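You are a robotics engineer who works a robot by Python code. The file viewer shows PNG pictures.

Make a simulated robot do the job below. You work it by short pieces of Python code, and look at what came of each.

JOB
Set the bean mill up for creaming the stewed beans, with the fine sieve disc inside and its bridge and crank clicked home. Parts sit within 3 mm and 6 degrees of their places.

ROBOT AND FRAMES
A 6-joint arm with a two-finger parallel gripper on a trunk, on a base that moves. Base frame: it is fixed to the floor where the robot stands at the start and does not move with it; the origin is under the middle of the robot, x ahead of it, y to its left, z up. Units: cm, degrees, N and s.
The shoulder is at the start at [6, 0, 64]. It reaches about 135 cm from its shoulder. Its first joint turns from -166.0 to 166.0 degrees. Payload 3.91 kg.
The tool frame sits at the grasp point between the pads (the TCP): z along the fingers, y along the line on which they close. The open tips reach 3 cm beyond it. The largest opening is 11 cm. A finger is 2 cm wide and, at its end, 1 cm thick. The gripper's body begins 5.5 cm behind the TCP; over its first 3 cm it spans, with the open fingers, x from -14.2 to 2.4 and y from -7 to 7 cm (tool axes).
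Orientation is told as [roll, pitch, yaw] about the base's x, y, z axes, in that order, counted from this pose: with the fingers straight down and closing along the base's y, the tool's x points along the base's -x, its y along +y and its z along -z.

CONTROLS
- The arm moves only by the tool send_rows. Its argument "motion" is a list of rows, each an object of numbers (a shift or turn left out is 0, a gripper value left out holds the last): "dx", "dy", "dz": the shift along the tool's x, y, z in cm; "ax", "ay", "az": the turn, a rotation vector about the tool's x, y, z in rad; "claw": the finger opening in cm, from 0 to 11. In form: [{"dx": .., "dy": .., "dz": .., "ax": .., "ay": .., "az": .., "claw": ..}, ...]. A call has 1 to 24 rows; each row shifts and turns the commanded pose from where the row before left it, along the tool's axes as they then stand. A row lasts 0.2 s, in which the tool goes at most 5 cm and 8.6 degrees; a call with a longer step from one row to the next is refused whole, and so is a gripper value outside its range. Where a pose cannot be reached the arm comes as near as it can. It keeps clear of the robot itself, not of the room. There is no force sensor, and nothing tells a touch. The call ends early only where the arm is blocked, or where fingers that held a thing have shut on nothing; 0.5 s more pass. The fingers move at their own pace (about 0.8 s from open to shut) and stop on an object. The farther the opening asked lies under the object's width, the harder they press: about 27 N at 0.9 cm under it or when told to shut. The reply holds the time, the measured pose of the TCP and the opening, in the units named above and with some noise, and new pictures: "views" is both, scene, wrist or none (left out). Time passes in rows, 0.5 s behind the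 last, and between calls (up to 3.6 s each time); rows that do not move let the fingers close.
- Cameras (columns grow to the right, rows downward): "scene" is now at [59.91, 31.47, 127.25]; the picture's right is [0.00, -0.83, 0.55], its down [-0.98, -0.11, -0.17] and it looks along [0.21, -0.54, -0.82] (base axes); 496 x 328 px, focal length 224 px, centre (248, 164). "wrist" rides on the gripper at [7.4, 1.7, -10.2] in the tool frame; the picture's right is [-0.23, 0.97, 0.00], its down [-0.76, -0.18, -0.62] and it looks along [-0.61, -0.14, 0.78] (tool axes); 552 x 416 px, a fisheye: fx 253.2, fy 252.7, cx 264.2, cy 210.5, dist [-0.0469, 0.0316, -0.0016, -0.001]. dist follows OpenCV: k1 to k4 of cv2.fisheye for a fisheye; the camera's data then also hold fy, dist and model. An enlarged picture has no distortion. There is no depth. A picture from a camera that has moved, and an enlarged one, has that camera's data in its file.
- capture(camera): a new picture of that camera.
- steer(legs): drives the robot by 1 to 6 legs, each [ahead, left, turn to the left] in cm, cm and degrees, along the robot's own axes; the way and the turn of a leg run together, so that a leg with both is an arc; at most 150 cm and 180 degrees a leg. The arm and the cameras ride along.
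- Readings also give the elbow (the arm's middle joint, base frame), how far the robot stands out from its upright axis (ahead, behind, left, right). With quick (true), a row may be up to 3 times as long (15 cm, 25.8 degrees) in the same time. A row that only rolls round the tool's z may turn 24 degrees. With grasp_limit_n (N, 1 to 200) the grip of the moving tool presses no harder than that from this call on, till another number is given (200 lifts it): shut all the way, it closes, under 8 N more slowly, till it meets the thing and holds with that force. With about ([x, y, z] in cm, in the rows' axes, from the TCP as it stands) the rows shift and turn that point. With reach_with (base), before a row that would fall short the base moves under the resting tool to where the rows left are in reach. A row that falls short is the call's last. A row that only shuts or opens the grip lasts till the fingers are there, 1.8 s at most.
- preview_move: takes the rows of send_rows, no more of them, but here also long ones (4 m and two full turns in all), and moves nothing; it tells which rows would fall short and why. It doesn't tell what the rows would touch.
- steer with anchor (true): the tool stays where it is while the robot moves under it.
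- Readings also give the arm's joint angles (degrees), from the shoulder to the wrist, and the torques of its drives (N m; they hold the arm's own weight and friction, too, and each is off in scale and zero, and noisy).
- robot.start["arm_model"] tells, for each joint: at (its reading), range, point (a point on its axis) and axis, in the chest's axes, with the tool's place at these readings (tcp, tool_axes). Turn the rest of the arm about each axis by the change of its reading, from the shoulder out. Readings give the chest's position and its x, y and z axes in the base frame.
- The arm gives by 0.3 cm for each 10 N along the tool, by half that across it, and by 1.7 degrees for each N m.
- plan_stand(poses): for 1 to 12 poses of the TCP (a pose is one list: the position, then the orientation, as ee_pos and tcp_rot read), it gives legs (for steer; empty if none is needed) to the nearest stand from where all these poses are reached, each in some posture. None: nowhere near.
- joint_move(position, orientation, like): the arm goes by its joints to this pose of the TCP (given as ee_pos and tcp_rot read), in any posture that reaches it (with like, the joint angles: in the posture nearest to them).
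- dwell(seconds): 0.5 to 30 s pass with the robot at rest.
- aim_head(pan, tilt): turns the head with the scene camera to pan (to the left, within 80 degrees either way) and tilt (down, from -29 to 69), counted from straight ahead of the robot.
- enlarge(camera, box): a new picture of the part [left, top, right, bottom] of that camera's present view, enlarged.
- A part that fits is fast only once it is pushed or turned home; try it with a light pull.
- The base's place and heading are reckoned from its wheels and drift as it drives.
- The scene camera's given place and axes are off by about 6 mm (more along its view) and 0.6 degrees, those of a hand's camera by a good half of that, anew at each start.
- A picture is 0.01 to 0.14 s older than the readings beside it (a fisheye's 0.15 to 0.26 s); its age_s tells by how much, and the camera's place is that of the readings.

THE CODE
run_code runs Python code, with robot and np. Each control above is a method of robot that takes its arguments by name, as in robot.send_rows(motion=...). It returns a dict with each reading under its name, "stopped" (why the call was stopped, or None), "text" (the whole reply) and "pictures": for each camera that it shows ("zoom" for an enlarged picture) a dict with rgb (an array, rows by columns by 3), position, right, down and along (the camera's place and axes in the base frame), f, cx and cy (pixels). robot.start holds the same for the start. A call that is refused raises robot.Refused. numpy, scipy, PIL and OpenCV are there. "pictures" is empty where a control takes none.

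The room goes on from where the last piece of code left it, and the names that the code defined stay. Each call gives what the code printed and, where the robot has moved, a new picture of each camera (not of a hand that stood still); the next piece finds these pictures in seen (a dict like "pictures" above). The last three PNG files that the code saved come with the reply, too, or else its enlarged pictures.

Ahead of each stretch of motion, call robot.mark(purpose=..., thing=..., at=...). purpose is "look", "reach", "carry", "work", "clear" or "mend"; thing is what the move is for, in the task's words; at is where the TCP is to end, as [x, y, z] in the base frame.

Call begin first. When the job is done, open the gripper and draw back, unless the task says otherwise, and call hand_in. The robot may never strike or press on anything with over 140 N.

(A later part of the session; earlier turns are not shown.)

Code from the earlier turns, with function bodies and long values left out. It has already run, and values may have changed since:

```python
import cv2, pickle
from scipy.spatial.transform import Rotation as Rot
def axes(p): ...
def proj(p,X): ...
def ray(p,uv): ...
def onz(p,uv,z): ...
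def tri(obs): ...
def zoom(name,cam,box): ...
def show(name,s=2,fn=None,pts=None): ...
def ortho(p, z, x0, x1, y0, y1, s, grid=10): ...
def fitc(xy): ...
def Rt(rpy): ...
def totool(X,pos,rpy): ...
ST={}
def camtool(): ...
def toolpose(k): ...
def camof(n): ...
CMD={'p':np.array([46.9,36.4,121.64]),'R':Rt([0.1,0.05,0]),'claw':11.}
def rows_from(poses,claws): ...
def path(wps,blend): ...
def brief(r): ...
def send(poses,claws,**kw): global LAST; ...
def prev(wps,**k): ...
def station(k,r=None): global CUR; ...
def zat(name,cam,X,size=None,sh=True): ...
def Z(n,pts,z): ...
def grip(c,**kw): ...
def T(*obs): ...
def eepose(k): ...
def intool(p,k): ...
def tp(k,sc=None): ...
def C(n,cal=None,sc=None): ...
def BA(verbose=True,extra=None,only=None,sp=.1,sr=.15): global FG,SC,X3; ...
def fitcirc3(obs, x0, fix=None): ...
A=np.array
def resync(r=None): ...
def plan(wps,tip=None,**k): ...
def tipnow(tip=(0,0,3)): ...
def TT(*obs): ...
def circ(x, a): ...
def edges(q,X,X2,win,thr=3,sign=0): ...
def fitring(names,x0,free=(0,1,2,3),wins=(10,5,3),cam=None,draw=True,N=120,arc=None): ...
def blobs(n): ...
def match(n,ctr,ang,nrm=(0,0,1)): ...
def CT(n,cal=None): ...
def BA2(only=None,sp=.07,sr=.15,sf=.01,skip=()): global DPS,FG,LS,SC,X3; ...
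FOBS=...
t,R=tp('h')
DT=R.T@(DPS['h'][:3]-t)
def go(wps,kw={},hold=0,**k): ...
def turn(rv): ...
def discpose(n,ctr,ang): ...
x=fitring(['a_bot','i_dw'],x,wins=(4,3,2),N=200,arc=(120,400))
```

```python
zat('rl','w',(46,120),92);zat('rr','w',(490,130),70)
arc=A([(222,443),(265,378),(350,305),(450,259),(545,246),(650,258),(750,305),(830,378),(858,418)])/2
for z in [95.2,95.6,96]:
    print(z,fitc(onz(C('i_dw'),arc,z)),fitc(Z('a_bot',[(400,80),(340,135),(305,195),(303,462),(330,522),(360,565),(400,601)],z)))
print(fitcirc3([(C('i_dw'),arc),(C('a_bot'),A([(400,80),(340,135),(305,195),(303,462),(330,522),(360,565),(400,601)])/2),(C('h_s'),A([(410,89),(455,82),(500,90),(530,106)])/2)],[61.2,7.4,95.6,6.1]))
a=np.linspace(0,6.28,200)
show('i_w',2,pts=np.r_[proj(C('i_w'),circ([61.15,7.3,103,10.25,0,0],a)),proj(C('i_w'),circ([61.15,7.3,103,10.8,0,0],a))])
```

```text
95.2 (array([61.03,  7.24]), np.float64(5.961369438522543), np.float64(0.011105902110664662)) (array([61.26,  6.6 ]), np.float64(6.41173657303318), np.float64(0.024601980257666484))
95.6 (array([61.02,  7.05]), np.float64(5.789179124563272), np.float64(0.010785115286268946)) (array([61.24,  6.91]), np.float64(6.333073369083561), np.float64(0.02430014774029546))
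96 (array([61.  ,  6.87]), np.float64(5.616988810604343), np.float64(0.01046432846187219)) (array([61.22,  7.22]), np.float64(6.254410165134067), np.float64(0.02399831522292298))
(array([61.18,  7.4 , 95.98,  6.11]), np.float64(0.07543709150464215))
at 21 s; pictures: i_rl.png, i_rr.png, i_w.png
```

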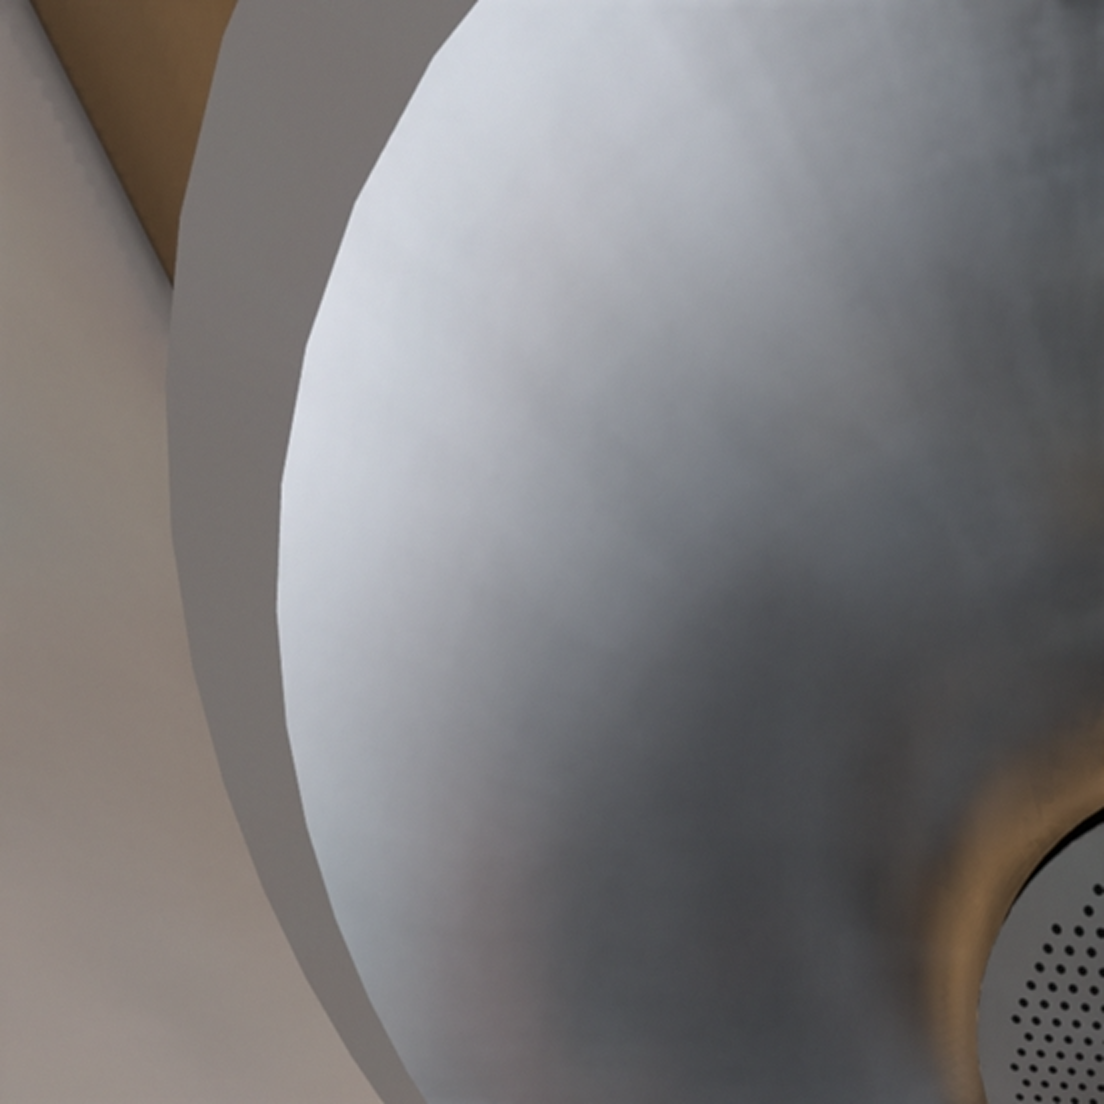

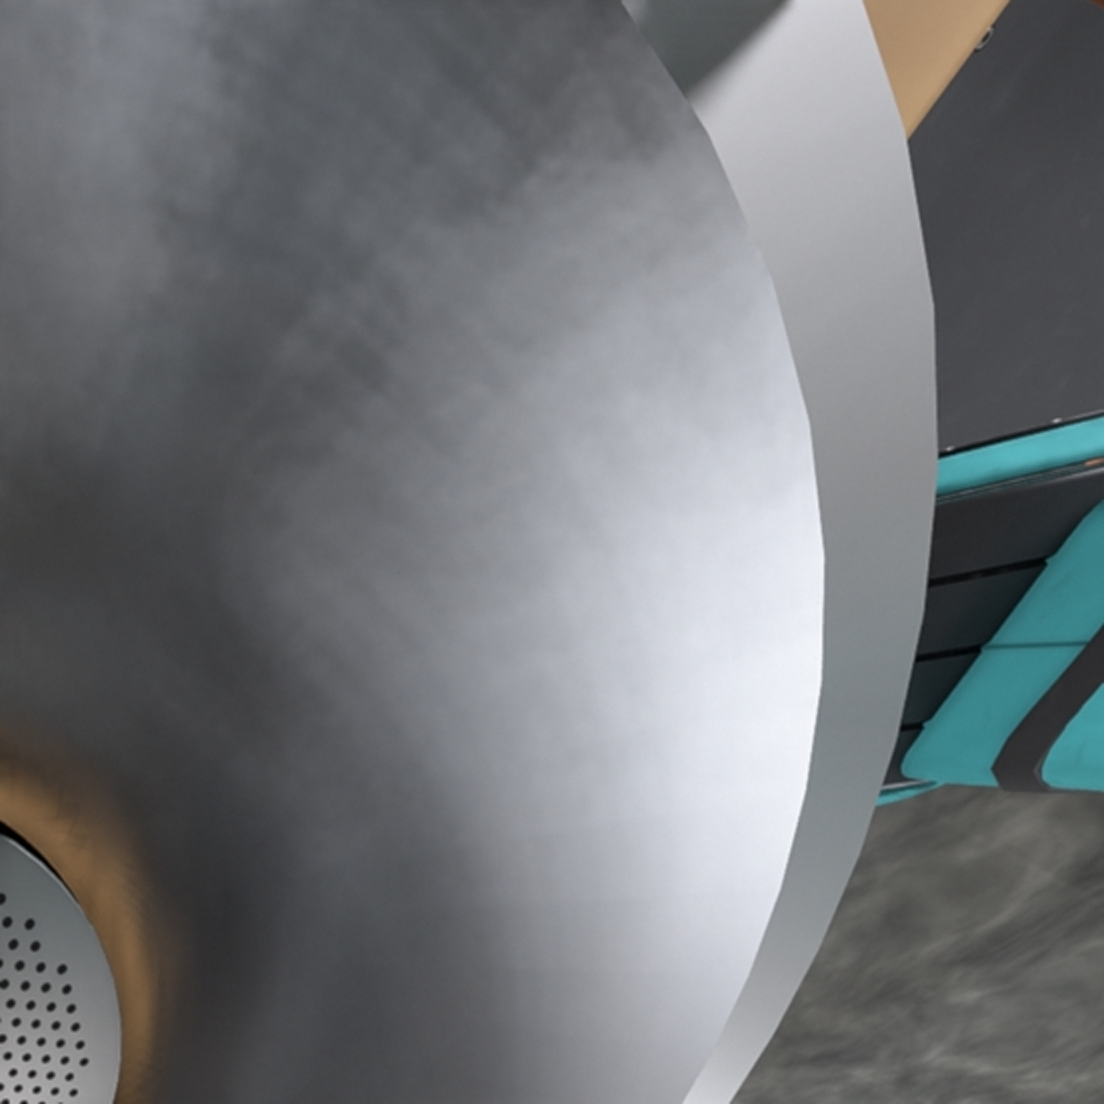

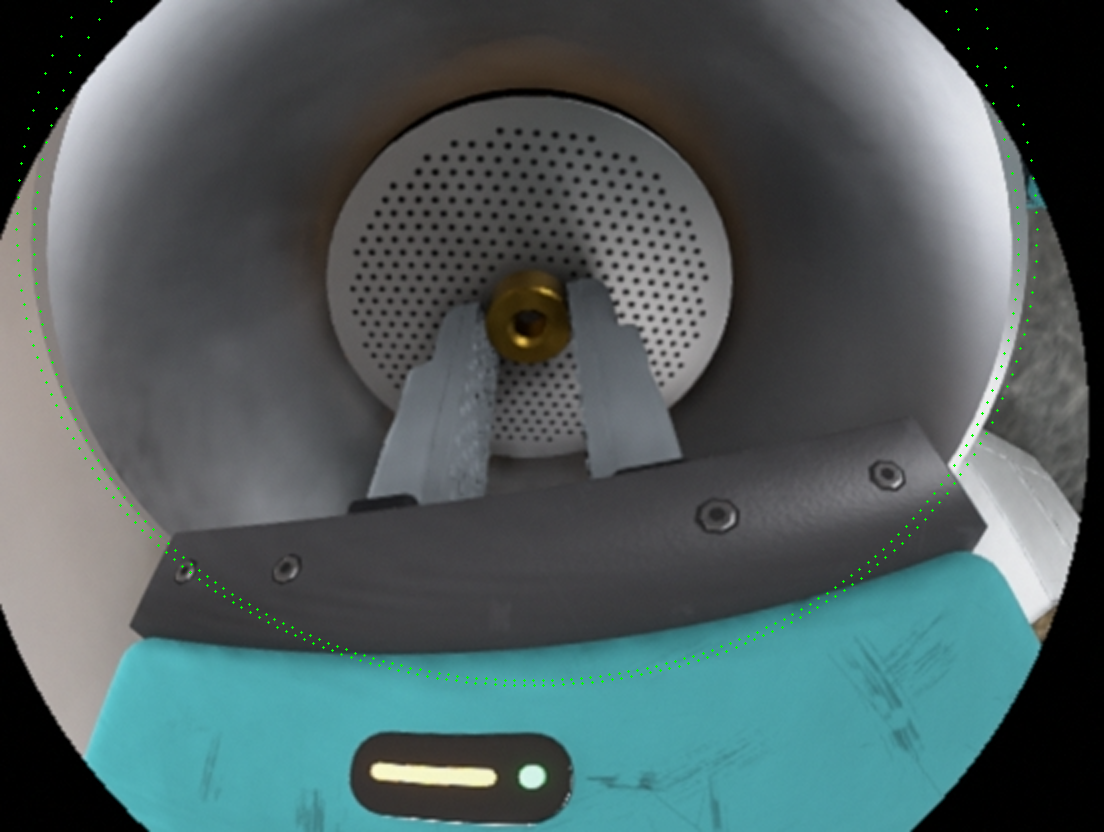

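```python
L_in=A([(478,0),(434,55),(355,204),(306,347),(282,483),(277,608),(286,724),(307,828),(336,920),(428,1102)])/2
R_in=A([(621,0),(706,128),(770,270),(809,416),(824,554),(822,680),(806,793),(780,893),(748,980),(684,1102)])/2
L_out=A([(237,0),(222,40),(180,218),(166,385),(173,537),(193,671),(224,789),(262,890),(384,1102)])/2
R_out=A([(863,0),(908,139),(934,305),(938,460),(924,609),(896,737),(862,848),(820,950),(731,1102)])/2
print(fitcirc3([(C('i_rl'),L_in),(C('i_rr'),R_in)],[61.1,7.4,103,10.2]),fitcirc3([(C('i_rl'),L_out),(C('i_rr'),R_out)],[61.1,7.4,103,10.7]))
for z in [102.6,102.8,103,103.2]:
    print(z,fitc(np.r_[onz(C('i_rl'),L_in,z),onz(C('i_rr'),R_in,z)]),fitc(np.r_[onz(C('i_rl'),L_out,z),onz(C('i_rr'),R_out,z)]))
    print('   h_s',fitc(Z('h_s',[(812,0),(845,90),(858,200),(838,320),(780,415),(0,293),(40,390),(100,458),(160,499)],z)),'h_w',fitc(Z('h_w',[(229,220),(822,230),(330,0),(715,0),(375,460),(690,456)],z)))
```

```text
(array([ 60.56,   0.73, 109.05,   0.  ]), np.float64(1.3186554476919872e-08)) (array([ 60.56,   0.73, 109.05,   0.  ]), np.float64(1.1002108539822087e-08))
102.6 (array([61.07,  7.64]), np.float64(10.587905404185761), np.float64(0.00528574490120108)) (array([61.08,  7.65]), np.float64(11.118669770889325), np.float64(0.007326787898015935))
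   h_s (array([61.07,  7.3 ]), np.float64(10.755064059809769), np.float64(0.1014518110430415)) h_w (array([61.21,  7.43]), np.float64(11.144439826992137), np.float64(0.16278915413168682))
102.8 (array([61.05,  7.43]), np.float64(10.259513081955763), np.float64(0.005121803311569133)) (array([61.06,  7.44]), np.float64(10.773815368928055), np.float64(0.0070995417335975005))
   h_s (array([61.06,  7.42]), np.float64(10.549411889370544), np.float64(0.09951190766171629)) h_w (array([61.2 ,  7.35]), np.float64(11.003135697700076), np.float64(0.16072509527903936))
103 (array([61.04,  7.21]), np.float64(9.93112075972461), np.float64(0.0049578617219386565)) (array([61.05,  7.22]), np.float64(10.428960966967368), np.float64(0.0068722955691800595))
   h_s (array([61.05,  7.54]), np.float64(10.343759718931434), np.float64(0.09757200428039009)) h_w (array([61.19,  7.26]), np.float64(10.861831568408526), np.float64(0.15866103642638874))
103.2 (array([61.02,  7.  ]), np.float64(9.602728437493809), np.float64(0.00479392013230618)) (array([61.03,  7.01]), np.float64(10.084106565005841), np.float64(0.006645049404761181))
   h_s (array([61.04,  7.66]), np.float64(10.138107548491897), np.float64(0.09563210089906535)) h_w (array([61.18,  7.17]), np.float64(10.72052743911692), np.float64(0.1565969775737388))
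at 21 s; pictures: none, as the robot has not moved
```

```python
resync()
r=go([(61.05,7.44,95.05)],tip=DT,v=.5,hold=1)
station('j');print(tipnow(DT))
zat('dw','w',(265,137),230);zat('ds','s',(212,168),420)
for n in ['j_dw','j_ds']: discpose(n,tipnow(DT),-7.6)
```

```text
5 rows stopped None | pos [61.0, 7.64, 99.01] rot [-0.1, -1.8, 100.3] gap 2.23 | err [-0.04  0.12  0.36]
  q [-7.1, -4.0, 0.0, 102.7, 1.8, 81.1, -93.3] tq [-0.23, -18.27, -0.04, -19.61, 0.22, -0.58, -0.09] out [67.0, 30.5, 30.5, 30.5] base [0.09, 0.15, -0.0] head [-3.6, 30.0] {"joints allow a turn about the tool's z of": [260.0, -70.0]}
[61.01  7.56 95.41]
j_dw 338 334 [ 0. -0. -0.] 0.0041
   [61.02  7.56 95.4 ] [ 0.08 -0.08 -7.83] in tool [0.2  0.01 3.6 ] [-1.75  0.01]
j_ds 337 326 [ 0. -0. -0.] 0.0043
   [61.    7.56 95.42] [ 0.2   0.06 -7.48] in tool [0.19 0.02 3.59] [-1.59 -0.1 ]
at 22 s; pictures: scene, wrist, j_dw.png, j_ds.png
```

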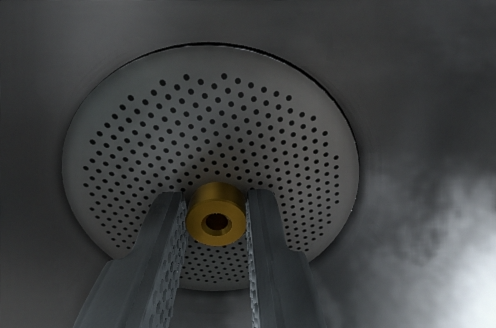

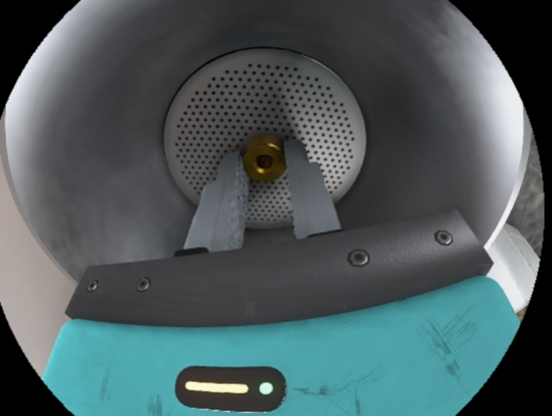

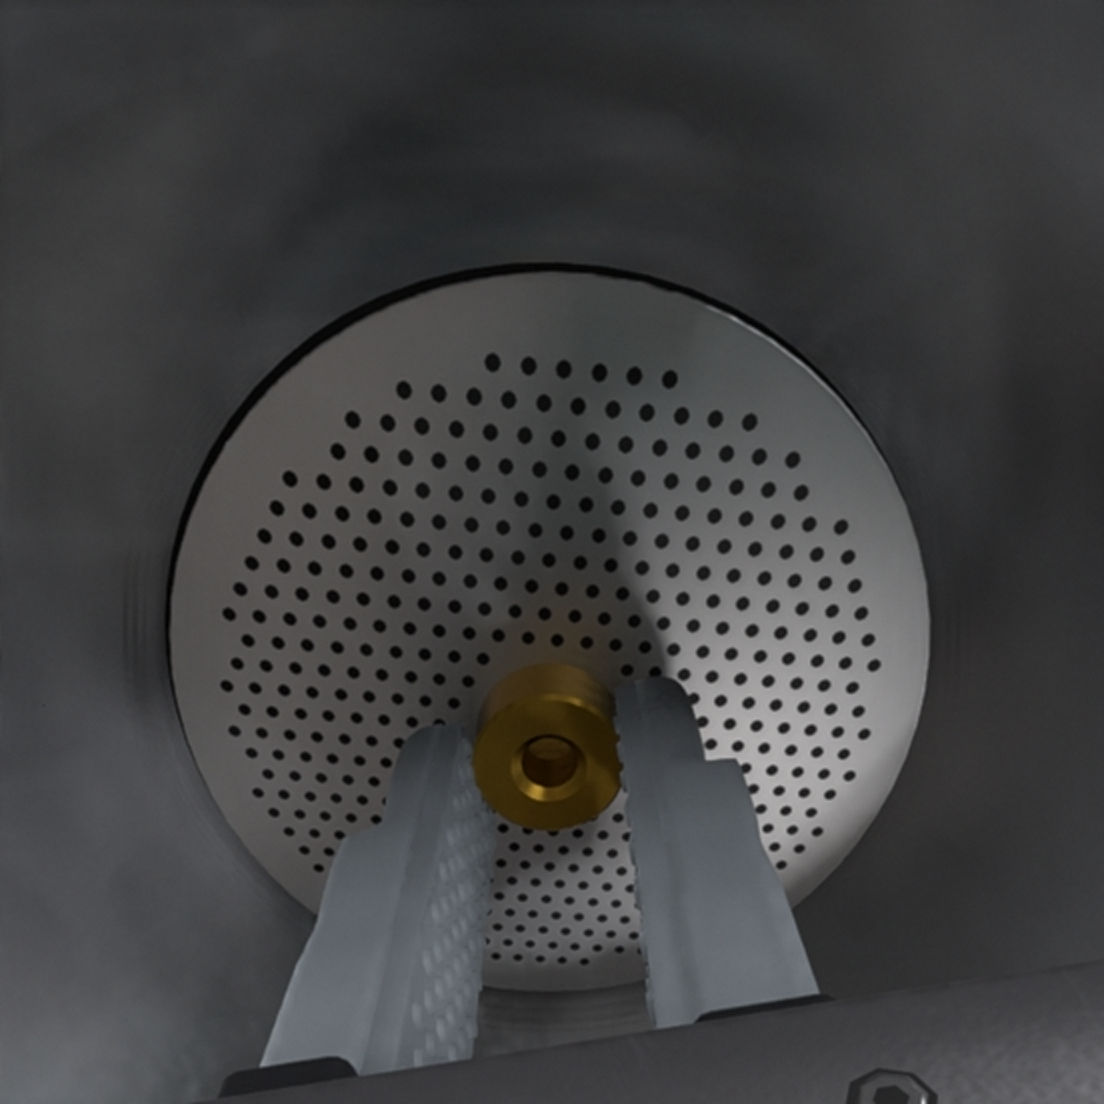

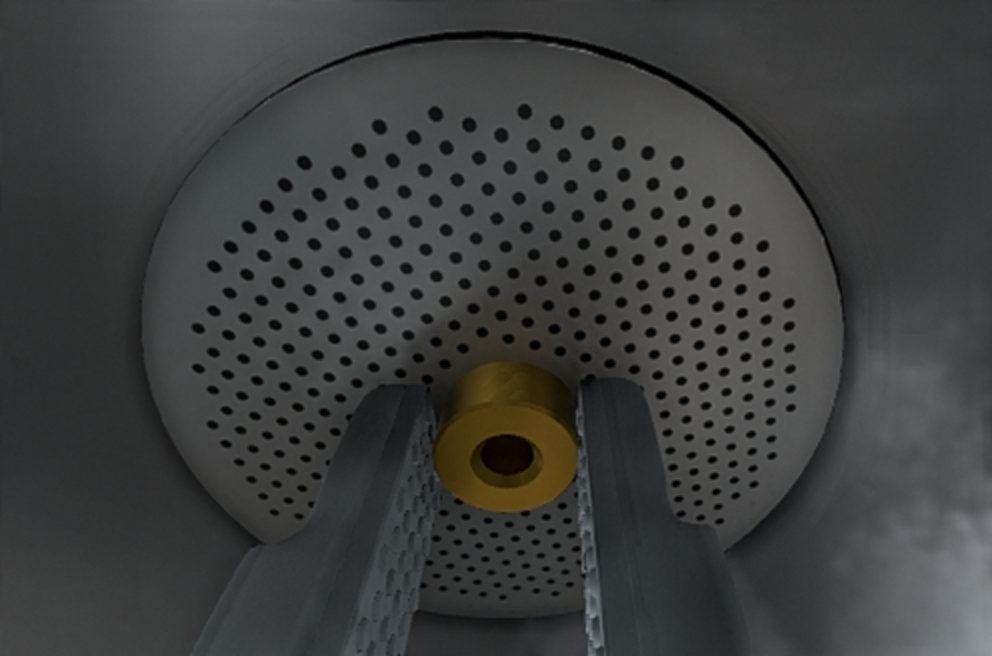

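```python
robot.mark(purpose='clear',thing='fine sieve disc',at=[61.0,7.6,101])
p=CMD['p'];R=CMD['R']
r=send([(p+[0,0,.15],R),(p+[0,0,.3],R),(p+[0,0,.4],R),(p+[0,0,1.2],R),(p+[0,0,2.3],R)],[3.2,4.2,4.6,4.6,4.6])
station('k')
zat('dw','w',(61.0,7.56,95.4),210);zat('ds','s',(61.0,7.56,95.4),380)
for n in ['k_dw','k_ds']: discpose(n,(61.01,7.56,95.41),-7.6)
```

```text
5 rows stopped None | pos [60.87, 7.65, 101.2] rot [0.0, -1.8, 100.2] gap 4.56 | err [-0.17  0.13  0.25]
  q [-7.1, -4.2, 0.0, 100.7, 1.8, 83.4, -93.2] tq [-0.42, -19.96, 0.04, -21.63, 0.13, 0.01, -0.04] out [66.9, 30.5, 30.5, 30.5] base [0.09, 0.15, -0.0] head [-3.6, 30.0] {"joints allow a turn about the tool's z of": [260.0, -80.0]}
k_dw 391 384 [-0.5   0.1  -0.15] 0.0041
   [60.9   7.56 95.79] [ 0.12 -0.1  -7.92] in tool [ 0.27 -0.01  5.41] [-1.72  0.13]
k_ds 408 398 [0.   0.05 0.05] 0.0046
   [60.97  7.58 95.49] [ 0.22  0.03 -7.57] in tool [ 0.27 -0.09  5.7 ] [-1.58  0.04]
at 23 s; pictures: scene, wrist, k_dw.png, k_ds.png
```

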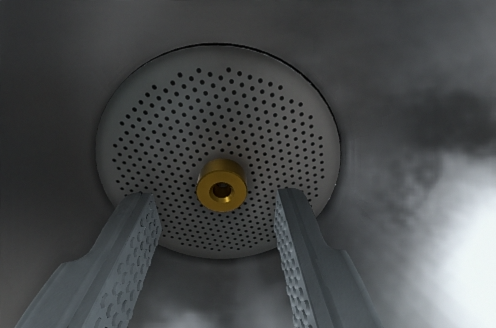

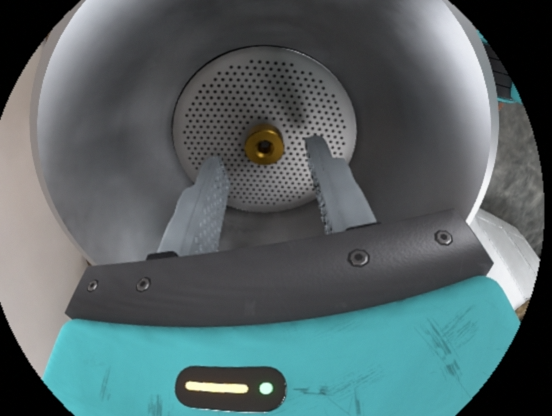

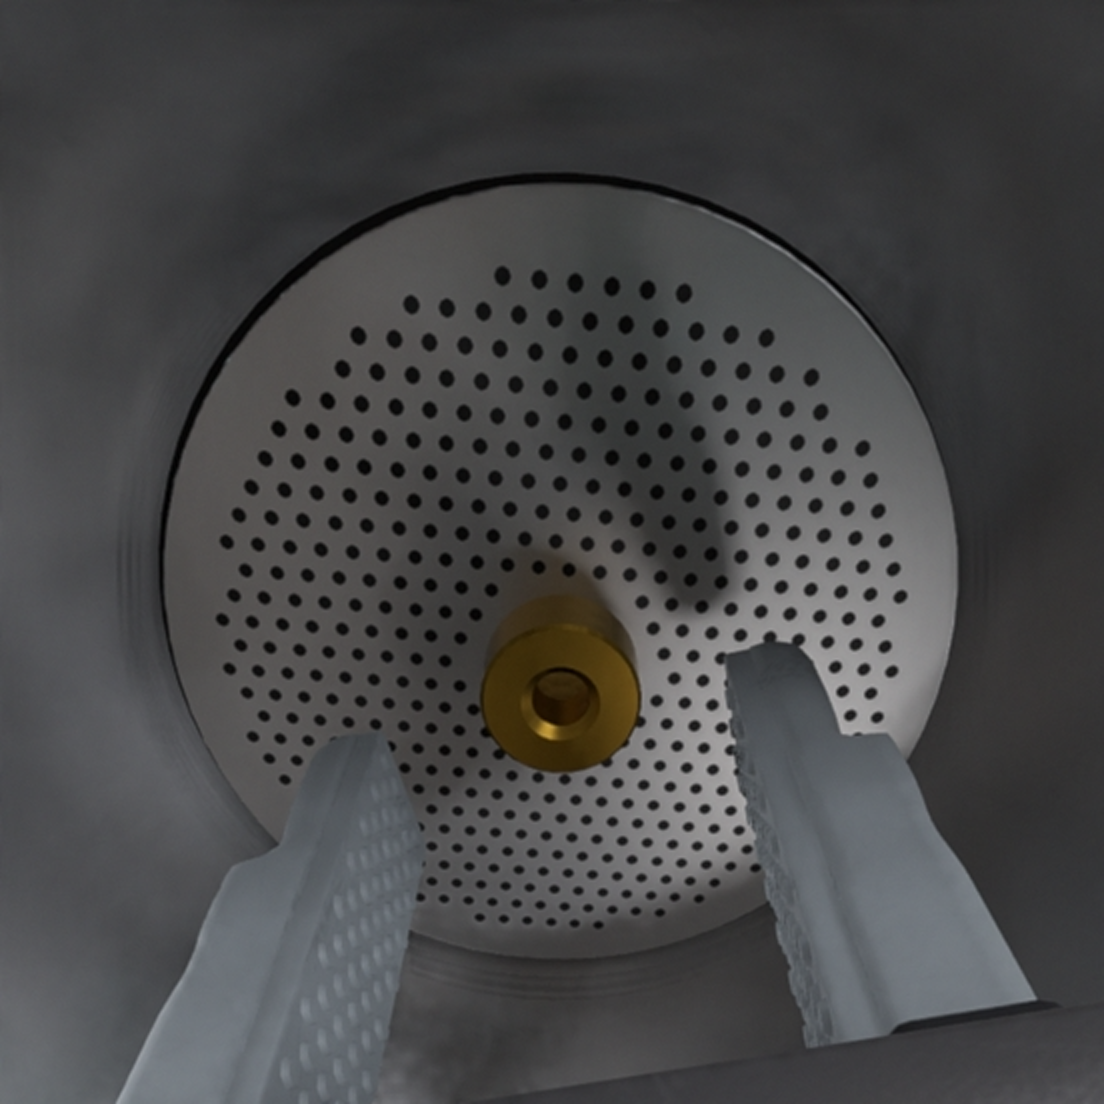

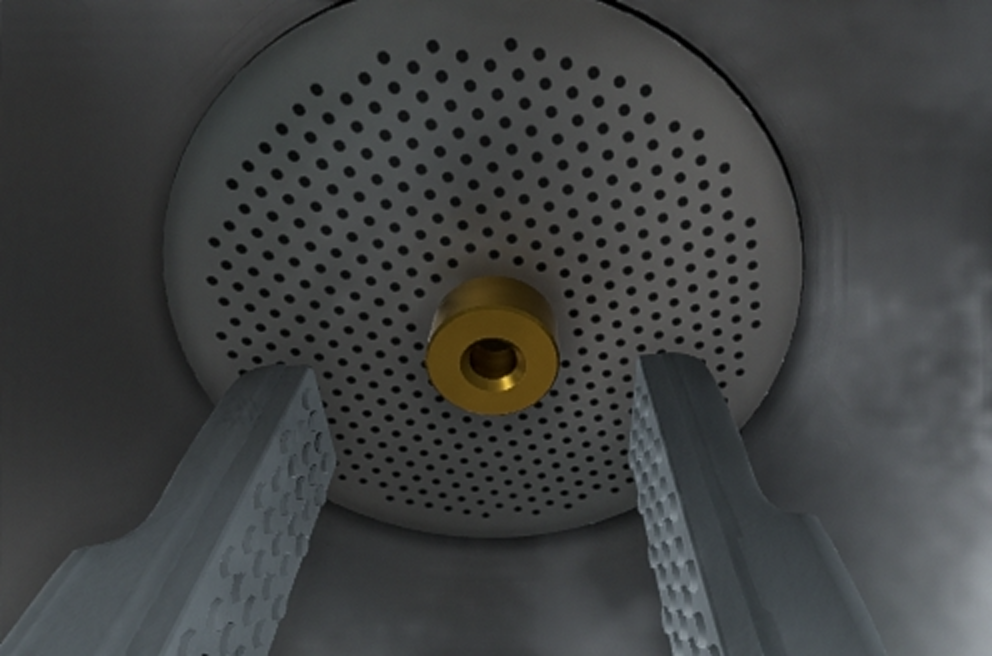

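```python
HUB=np.array([61.01,7.56,96.54])
resync()
W=[(60.8,7.2,111),(51.8,-53.2,109),(51.8,-53.2,104)];kw=dict(rpy=[0,0,70],claw=3.8,blend=[5,8],v=4.6,rot=(.15,.85))
prev(W,**kw)
robot.mark(purpose='reach',thing='rotor shaft of the bean mill',at=[51.8,-53.2,95])
r=go(W,hold=2,**kw)
station('l')
zat('rw','w',(51.8,-53.2,93),130);zat('rs','s',(51.8,-53.2,93),260)
```

```text
18 every row is in reach
20 rows stopped None | pos [51.84, -53.37, 103.58] rot [0.3, -0.3, 69.9] gap 3.98 | err [ 0.04 -0.17 -0.42]
  q [49.5, 10.4, 0.0, 81.4, 0.2, 88.4, -119.4] tq [-0.87, -35.58, 0.06, -21.41, 0.02, 0.1, -0.01] out [58.9, 30.5, 30.5, 62.5] base [0.09, 0.15, -0.0] head [-3.6, 30.0] {"joints allow a turn about the tool's z of": [290.0, -50.0]}
at 28 s; pictures: scene, wrist, l_rw.png, l_rs.png
```

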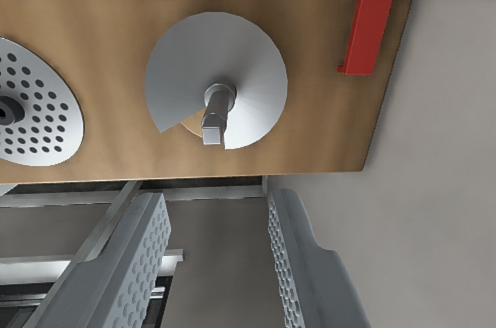

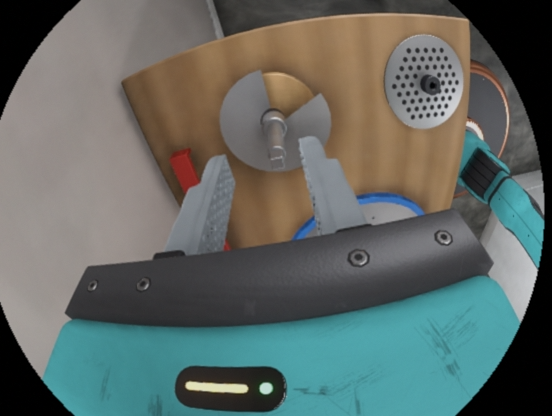

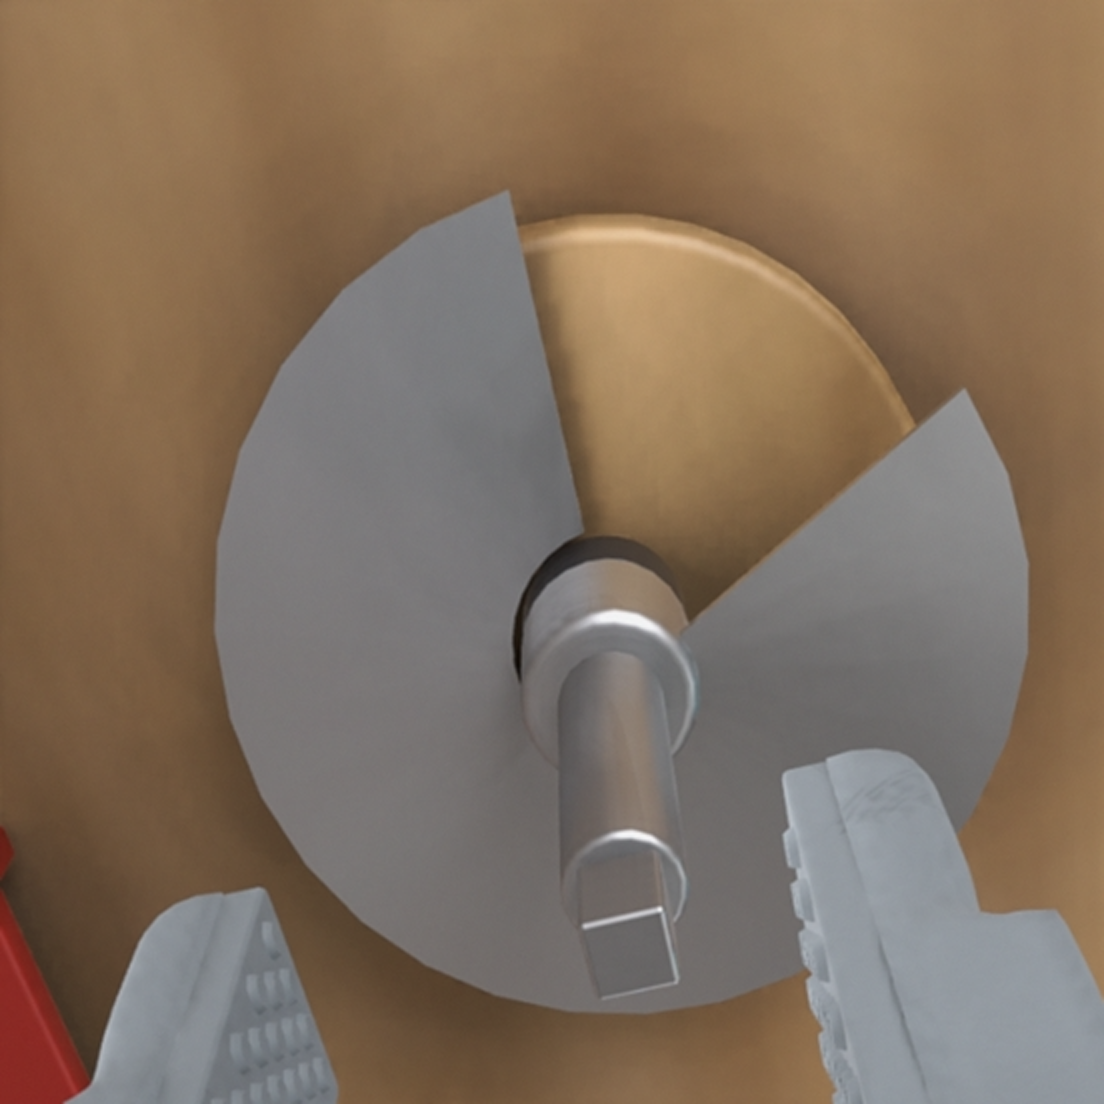

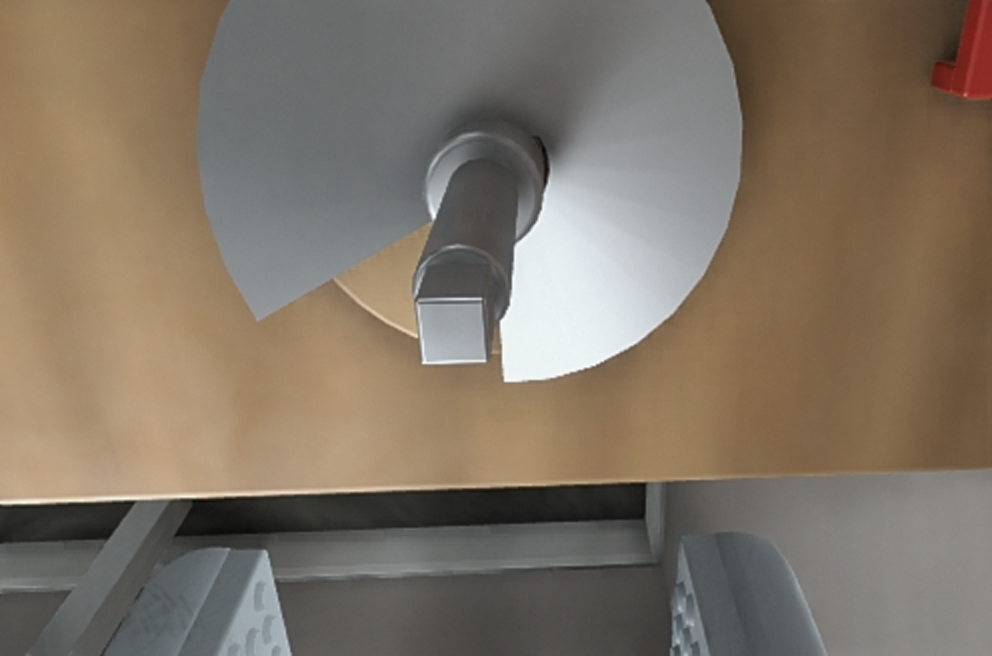

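```python
sq=[T(('l_rw',581,924),('l_rs',487,363)),T(('l_rw',661,908),('l_rs',422,364)),T(('l_rw',679,982),('l_rs',417,301)),T(('l_rw',601,998),('l_rs',485,299))]
print(sq);SQ=A([s[0] for s in sq]);print(SQ.mean(0),np.linalg.norm(SQ-np.roll(SQ,1,0),axis=1))
print('blade hi',T(('l_rw',965,388),('l_rs',258,321)),'lo',T(('l_rw',509,190),('l_rs',504,382)))
zat('bw','w',(185,165),92);zat('bs','s',(365,50),130);zat('ww','w',(175,50),110)
```

```text
[(array([ 52.36, -51.93,  97.44]), [0.02, 0.02]), (array([ 51.59, -51.65,  97.45]), [0.01, 0.01]), (array([ 51.88, -50.85,  97.46]), [0.03, 0.03]), (array([ 52.66, -51.12,  97.44]), [0.04, 0.04])]
[ 52.12 -51.39  97.44] [0.87 0.82 0.85 0.82]
blade hi (array([ 46.64, -52.2 ,  90.33]), [0.04, 0.04]) lo (array([ 50.27, -56.62,  87.48]), [0.03, 0.03])
at 28 s; pictures: l_bw.png, l_bs.png, l_ww.png
```

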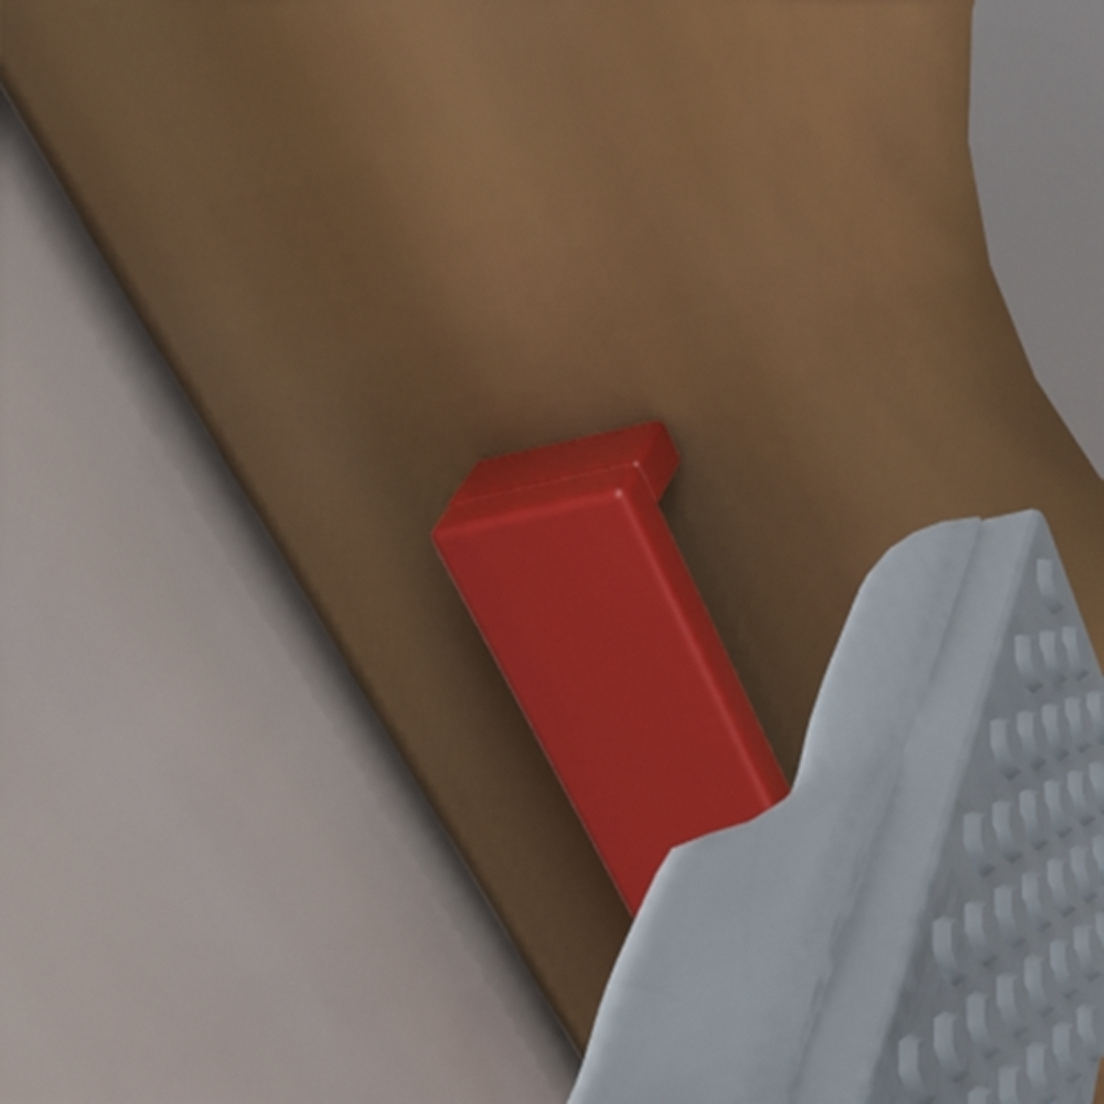

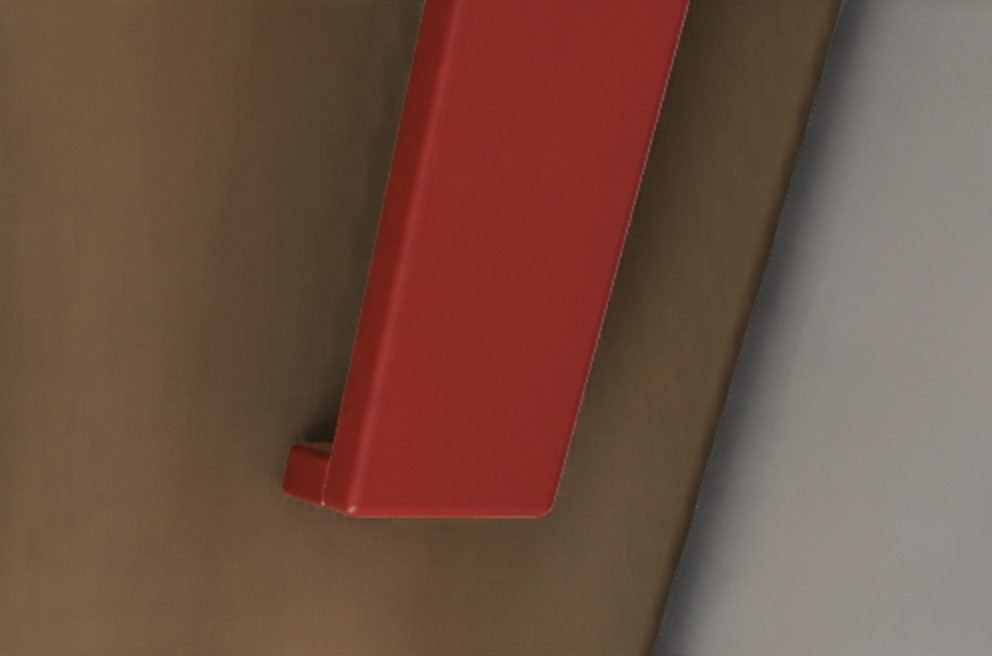

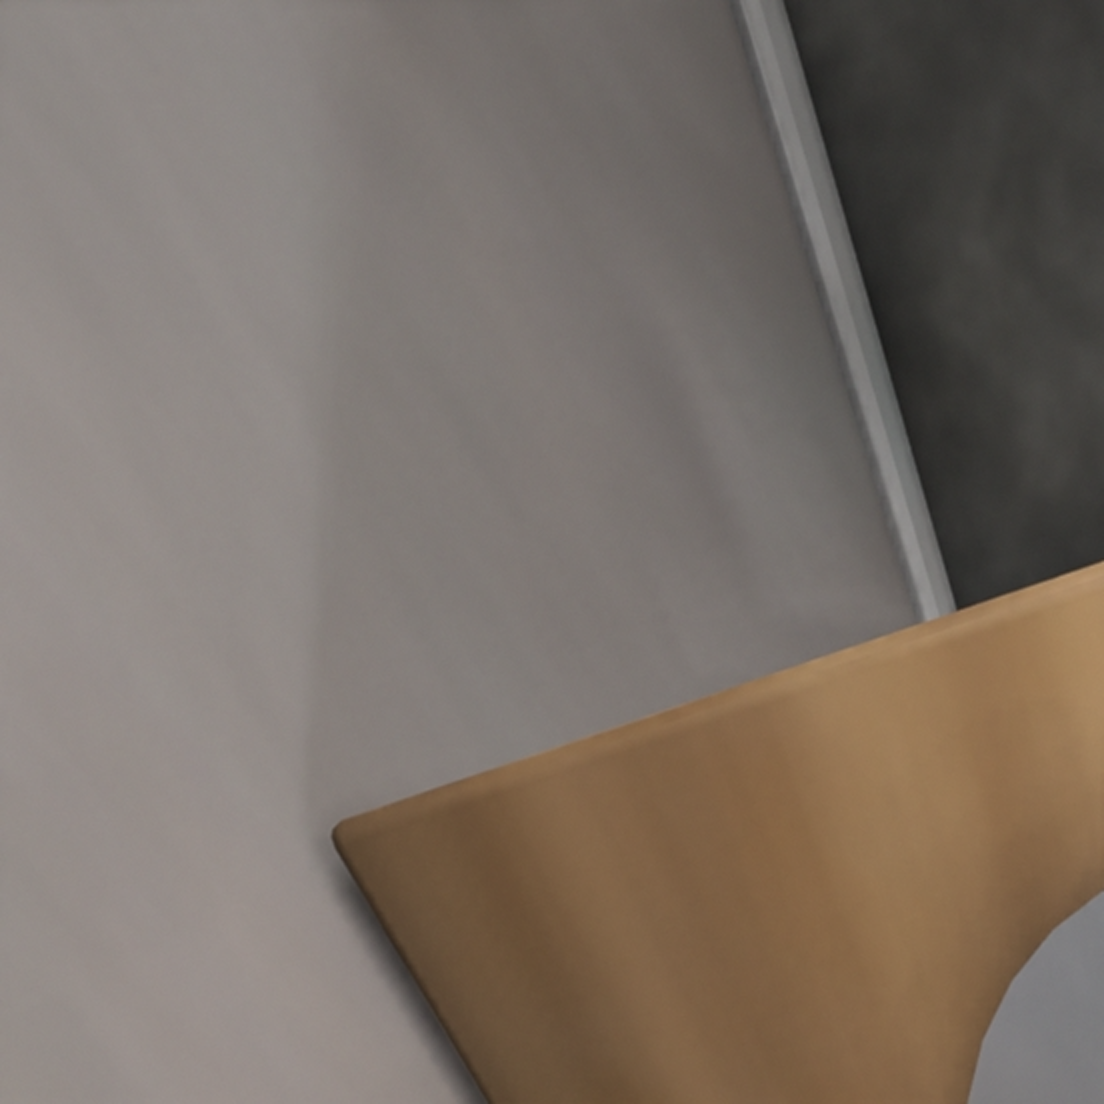

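```python
th=np.radians(19.7);U=A([np.cos(th),-np.sin(th),0]);V=A([np.sin(th),np.cos(th),0])
def uvz(X): X=np.atleast_2d(X);return np.stack([X@U,X@V,X[:,2]],1)
print('skirting foot',uvz(Z('l_ww',[(784,0),(957,608)],0)),uvz(Z('l_rs',[(645,483),(644,519)],0)))
print('skirting top/wall',uvz(Z('l_ww',[(733,0),(917,620)],8)),uvz(Z('l_rs',[(666,483),(662,563)],8)))
tc=T(('l_ww',330,826),('l_s',726,343));print('table corner',tc,uvz(tc[0]))
b1=T(('l_bw',620,492),('l_bs',352,513));b2=T(('l_bw',431,535),('l_bs',551,518));b3=T(('l_bw',637,463),('l_bs',322,504));b4=T(('l_bw',660,420),('l_bs',281,494));b5=T(('l_bw',681,460),('l_bs',291,443))
for b in [b1,b2,b3,b4,b5]: print(b,uvz(b[0]))
print('bridge from start views',uvz(Z('a_br',[(750,546),(754,473),(527,340),(259,185),(272,106)],b1[0][2])),uvz(Z('a_w',[(437,715),(456,739),(606,738),(762,738),(774,764)],b1[0][2])))
ax=SQ.mean(0)
def onaxis(n,uv,r,ax=ax):
    # height of the near edge of a ring of radius r round the upright axis
    q=C(n);d=ray(q,A(uv)/2)[0];h=np.linalg.norm(ax[:2]-q['position'][:2])-r
    return q['position'][2]+d[2]*h/np.linalg.norm(d[:2])
x=fitring(['l_rw','l_rs'],[ax[0],ax[1],95.6,.7],wins=(5,3,2),draw=False)
x=fitring(['l_rw','l_rs'],[ax[0],ax[1],90.8,1.2],wins=(5,3,2),draw=False)
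print('shoulder',onaxis('l_rw',(622,835),.68),'collar top',onaxis('l_rw',(612,652),.7),'collar bottom',onaxis('l_rw',(607,559),1.2),'hole',onaxis('l_rw',(605,535),1.35))
x=fitring(['l_rw','l_rs'],[ax[0],ax[1],87.3,4.8],free=(2,3),wins=(10,5,3),arc=(195,245),draw=False)
```

```text
skirting foot [[ 81.54 -73.67   0.  ]
 [ 81.49 -45.54   0.  ]] [[  81.5   -96.14    0.  ]
 [  81.56 -102.7    -0.  ]]
skirting top/wall [[ 83.09 -71.91   8.  ]
 [ 83.22 -45.17   8.  ]] [[  83.39  -91.07    8.  ]
 [  83.43 -105.      8.  ]]
table corner (array([ 63.89, -66.07,  85.48]), [0.08, 0.08]) [[ 82.42 -40.67  85.48]]
(array([ 62.52, -53.68,  87.8 ]), [0.01, 0.01]) [[ 76.95 -29.46  87.8 ]]
(array([ 64.6 , -54.49,  87.87]), [0.01, 0.01]) [[ 79.19 -29.52  87.87]]
(array([ 62.5 , -53.68,  87.09]), [0.02, 0.02]) [[ 76.93 -29.47  87.09]]
(array([ 62.46, -53.7 ,  86.03]), [0.03, 0.03]) [[ 76.9  -29.5   86.03]]
(array([ 62.67, -53.19,  85.94]), [0.02, 0.02]) [[ 76.93 -28.95  85.94]]
bridge from start views [[ 77.17 -29.71  87.8 ]
 [ 79.47 -29.71  87.8 ]
 [ 78.5  -17.42  87.8 ]
 [ 77.46  -5.02  87.8 ]
 [ 79.78  -5.11  87.8 ]] [[ 76.84 -29.57  87.8 ]
 [ 79.69 -30.08  87.8 ]
 [ 78.09 -17.46  87.8 ]
 [ 76.57  -4.49  87.8 ]
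 [ 79.81  -4.99  87.8 ]]
ring [52.06, -51.505, 95.644, 0.707] tilt [0. 0.] n 119 med 0.36
ring [52.158, -51.395, 90.477, 1.159] tilt [0. 0.] n 167 med 0.3
shoulder 96.14015562670673 collar top 90.7329719696919 collar bottom 88.53050844290013 hole 87.95007334521564
ring [52.124, -51.387, 87.112, 4.915] tilt [0. 0.] n 187 med 0.16
at 28 s; pictures: none, as the robot has not moved
```

```python
resync()
robot.mark(purpose='reach',thing='rotor shaft of the bean mill',at=[52.12,-51.4,94.7])
r=go([(52.12,-51.4,101.2),(52.12,-51.4,94.7)],rpy=[0,0,70],blend=2,v=2.0,hold=1)
station('m')
zat('rw','w',(52.12,-51.4,92),240);zat('rs','s',(52.12,-51.4,92),480)
```

```text
8 rows stopped None | pos [51.97, -51.47, 94.73] rot [-0.2, 0.3, 69.7] gap 3.98 | err [-0.15 -0.07  0.03]
  q [48.2, 9.1, 0.0, 92.2, -0.1, 78.2, -118.1] tq [-1.27, -34.14, 0.03, -21.05, 0.03, -0.07, 0.01] out [59.1, 30.5, 30.5, 60.4] base [0.09, 0.15, -0.0] head [-3.6, 30.0] {"joints allow a turn about the tool's z of": [290.0, -50.0]}
at 30 s; pictures: scene, wrist, m_rw.png, m_rs.png
```

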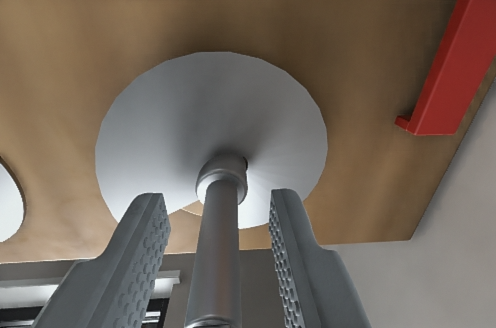

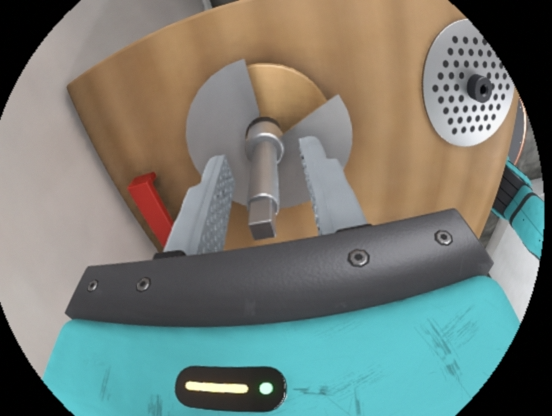

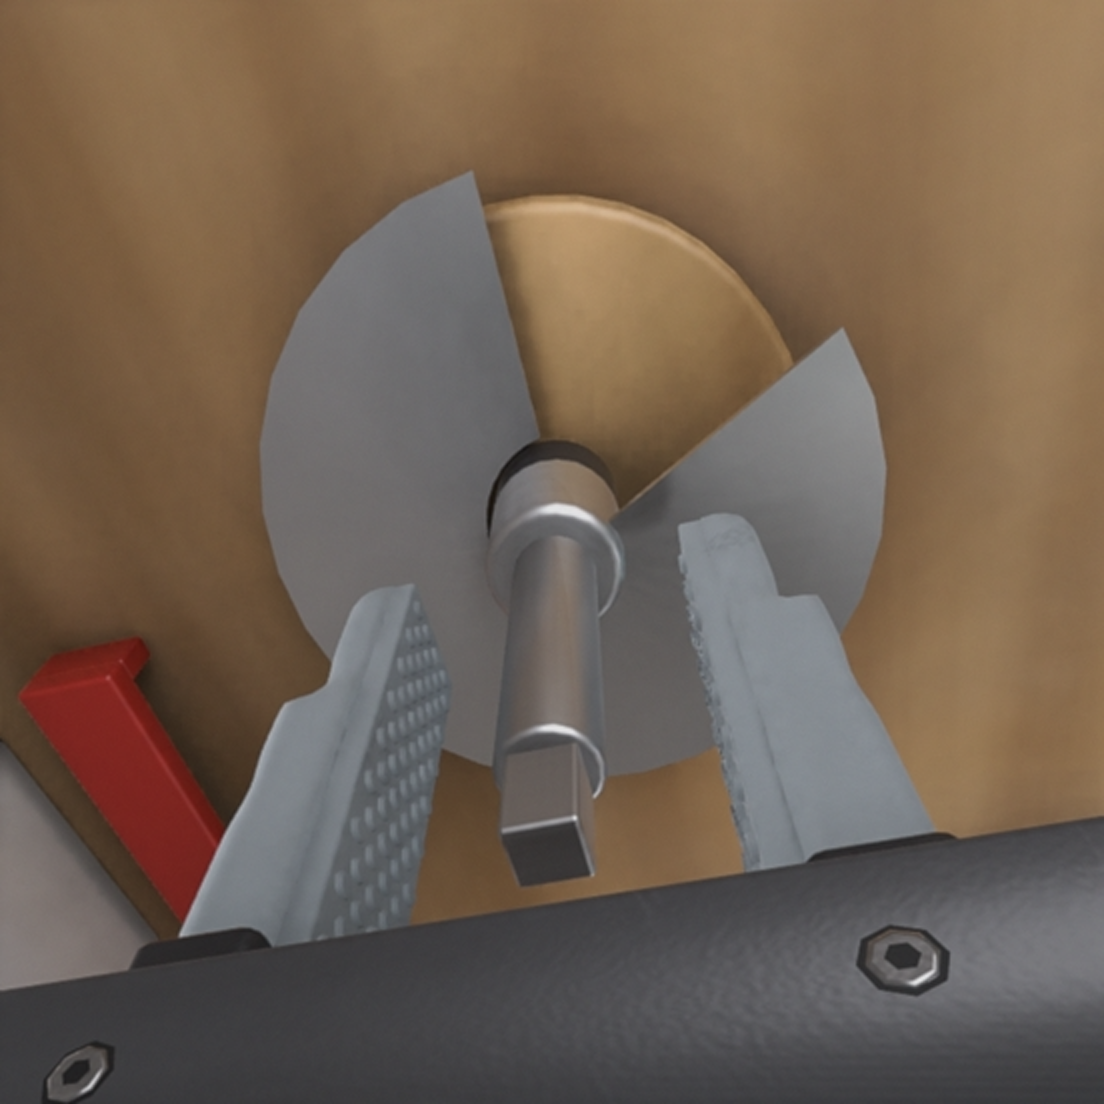

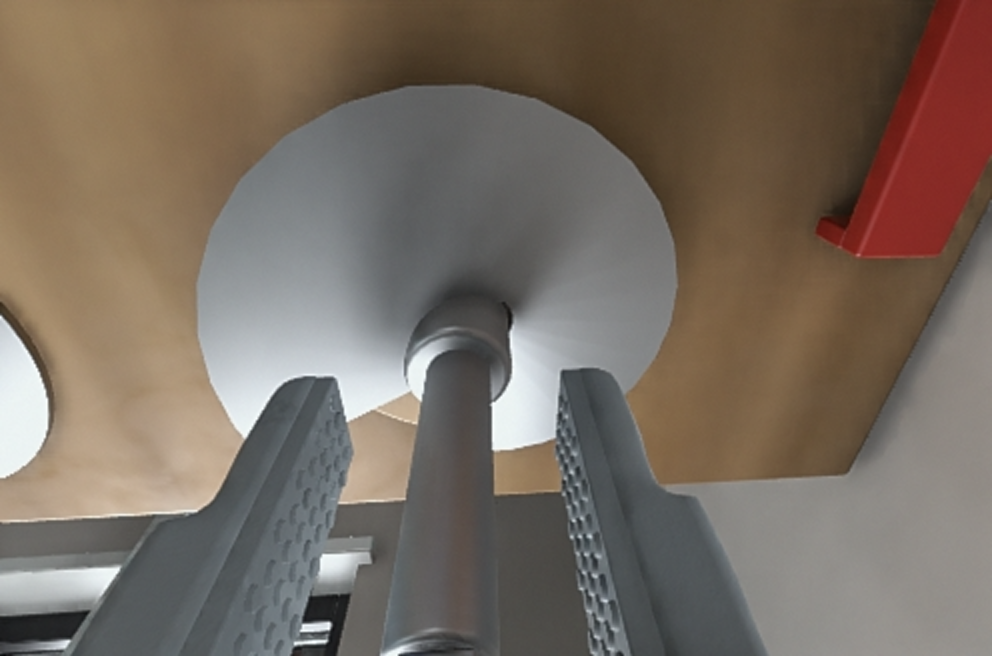

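```python
r=grip(0,grasp_limit_n=200)
assert 1.0<r['finger_gap']<1.6
resync()
robot.mark(purpose='carry',thing='rotor shaft of the bean mill',at=[61.0,7.5,102.7])
p=CMD['p']
W=[(p[0],p[1],104),(56.5,-22,115),(60.95,7.45,115),(60.95,7.45,106.3)];kw=dict(blend=[6,10,5],v=4.4)
prev(W,**kw)
r=go(W,hold=2,**kw)
station('n')
zat('rw','w',(268,150),200);zat('rs','s',(212,170),480)
```

```text
1 rows stopped None | pos [52.02, -51.48, 94.72] rot [-0.2, 0.3, 69.9] gap 1.31 | err [-0.1  -0.08  0.02]
  q [48.2, 9.2, 0.0, 92.1, -0.2, 78.3, -118.0] tq [-1.75, -33.5, -0.02, -21.08, 0.24, 0.09, 0.01] out [59.2, 30.5, 30.5, 60.4] base [0.09, 0.15, -0.0] head [-3.6, 30.0] {"joints allow a turn about the tool's z of": [290.0, -50.0]}
20 every row is in reach
22 rows stopped None | pos [60.97, 7.42, 106.49] rot [-0.1, 0.3, 69.8] gap 1.31 | err [ 0.02 -0.03  0.19]
  q [-7.8, -4.1, 0.0, 95.0, -0.3, 88.9, -62.1] tq [-0.59, -21.85, -0.12, -22.4, 0.15, -0.02, -0.06] out [68.2, 30.5, 30.5, 30.5] base [0.09, 0.15, -0.0] head [-3.6, 30.0] {"joints allow a turn about the tool's z of": [230.0, -110.0]}
at 36 s; pictures: scene, wrist, n_rw.png, n_rs.png
```

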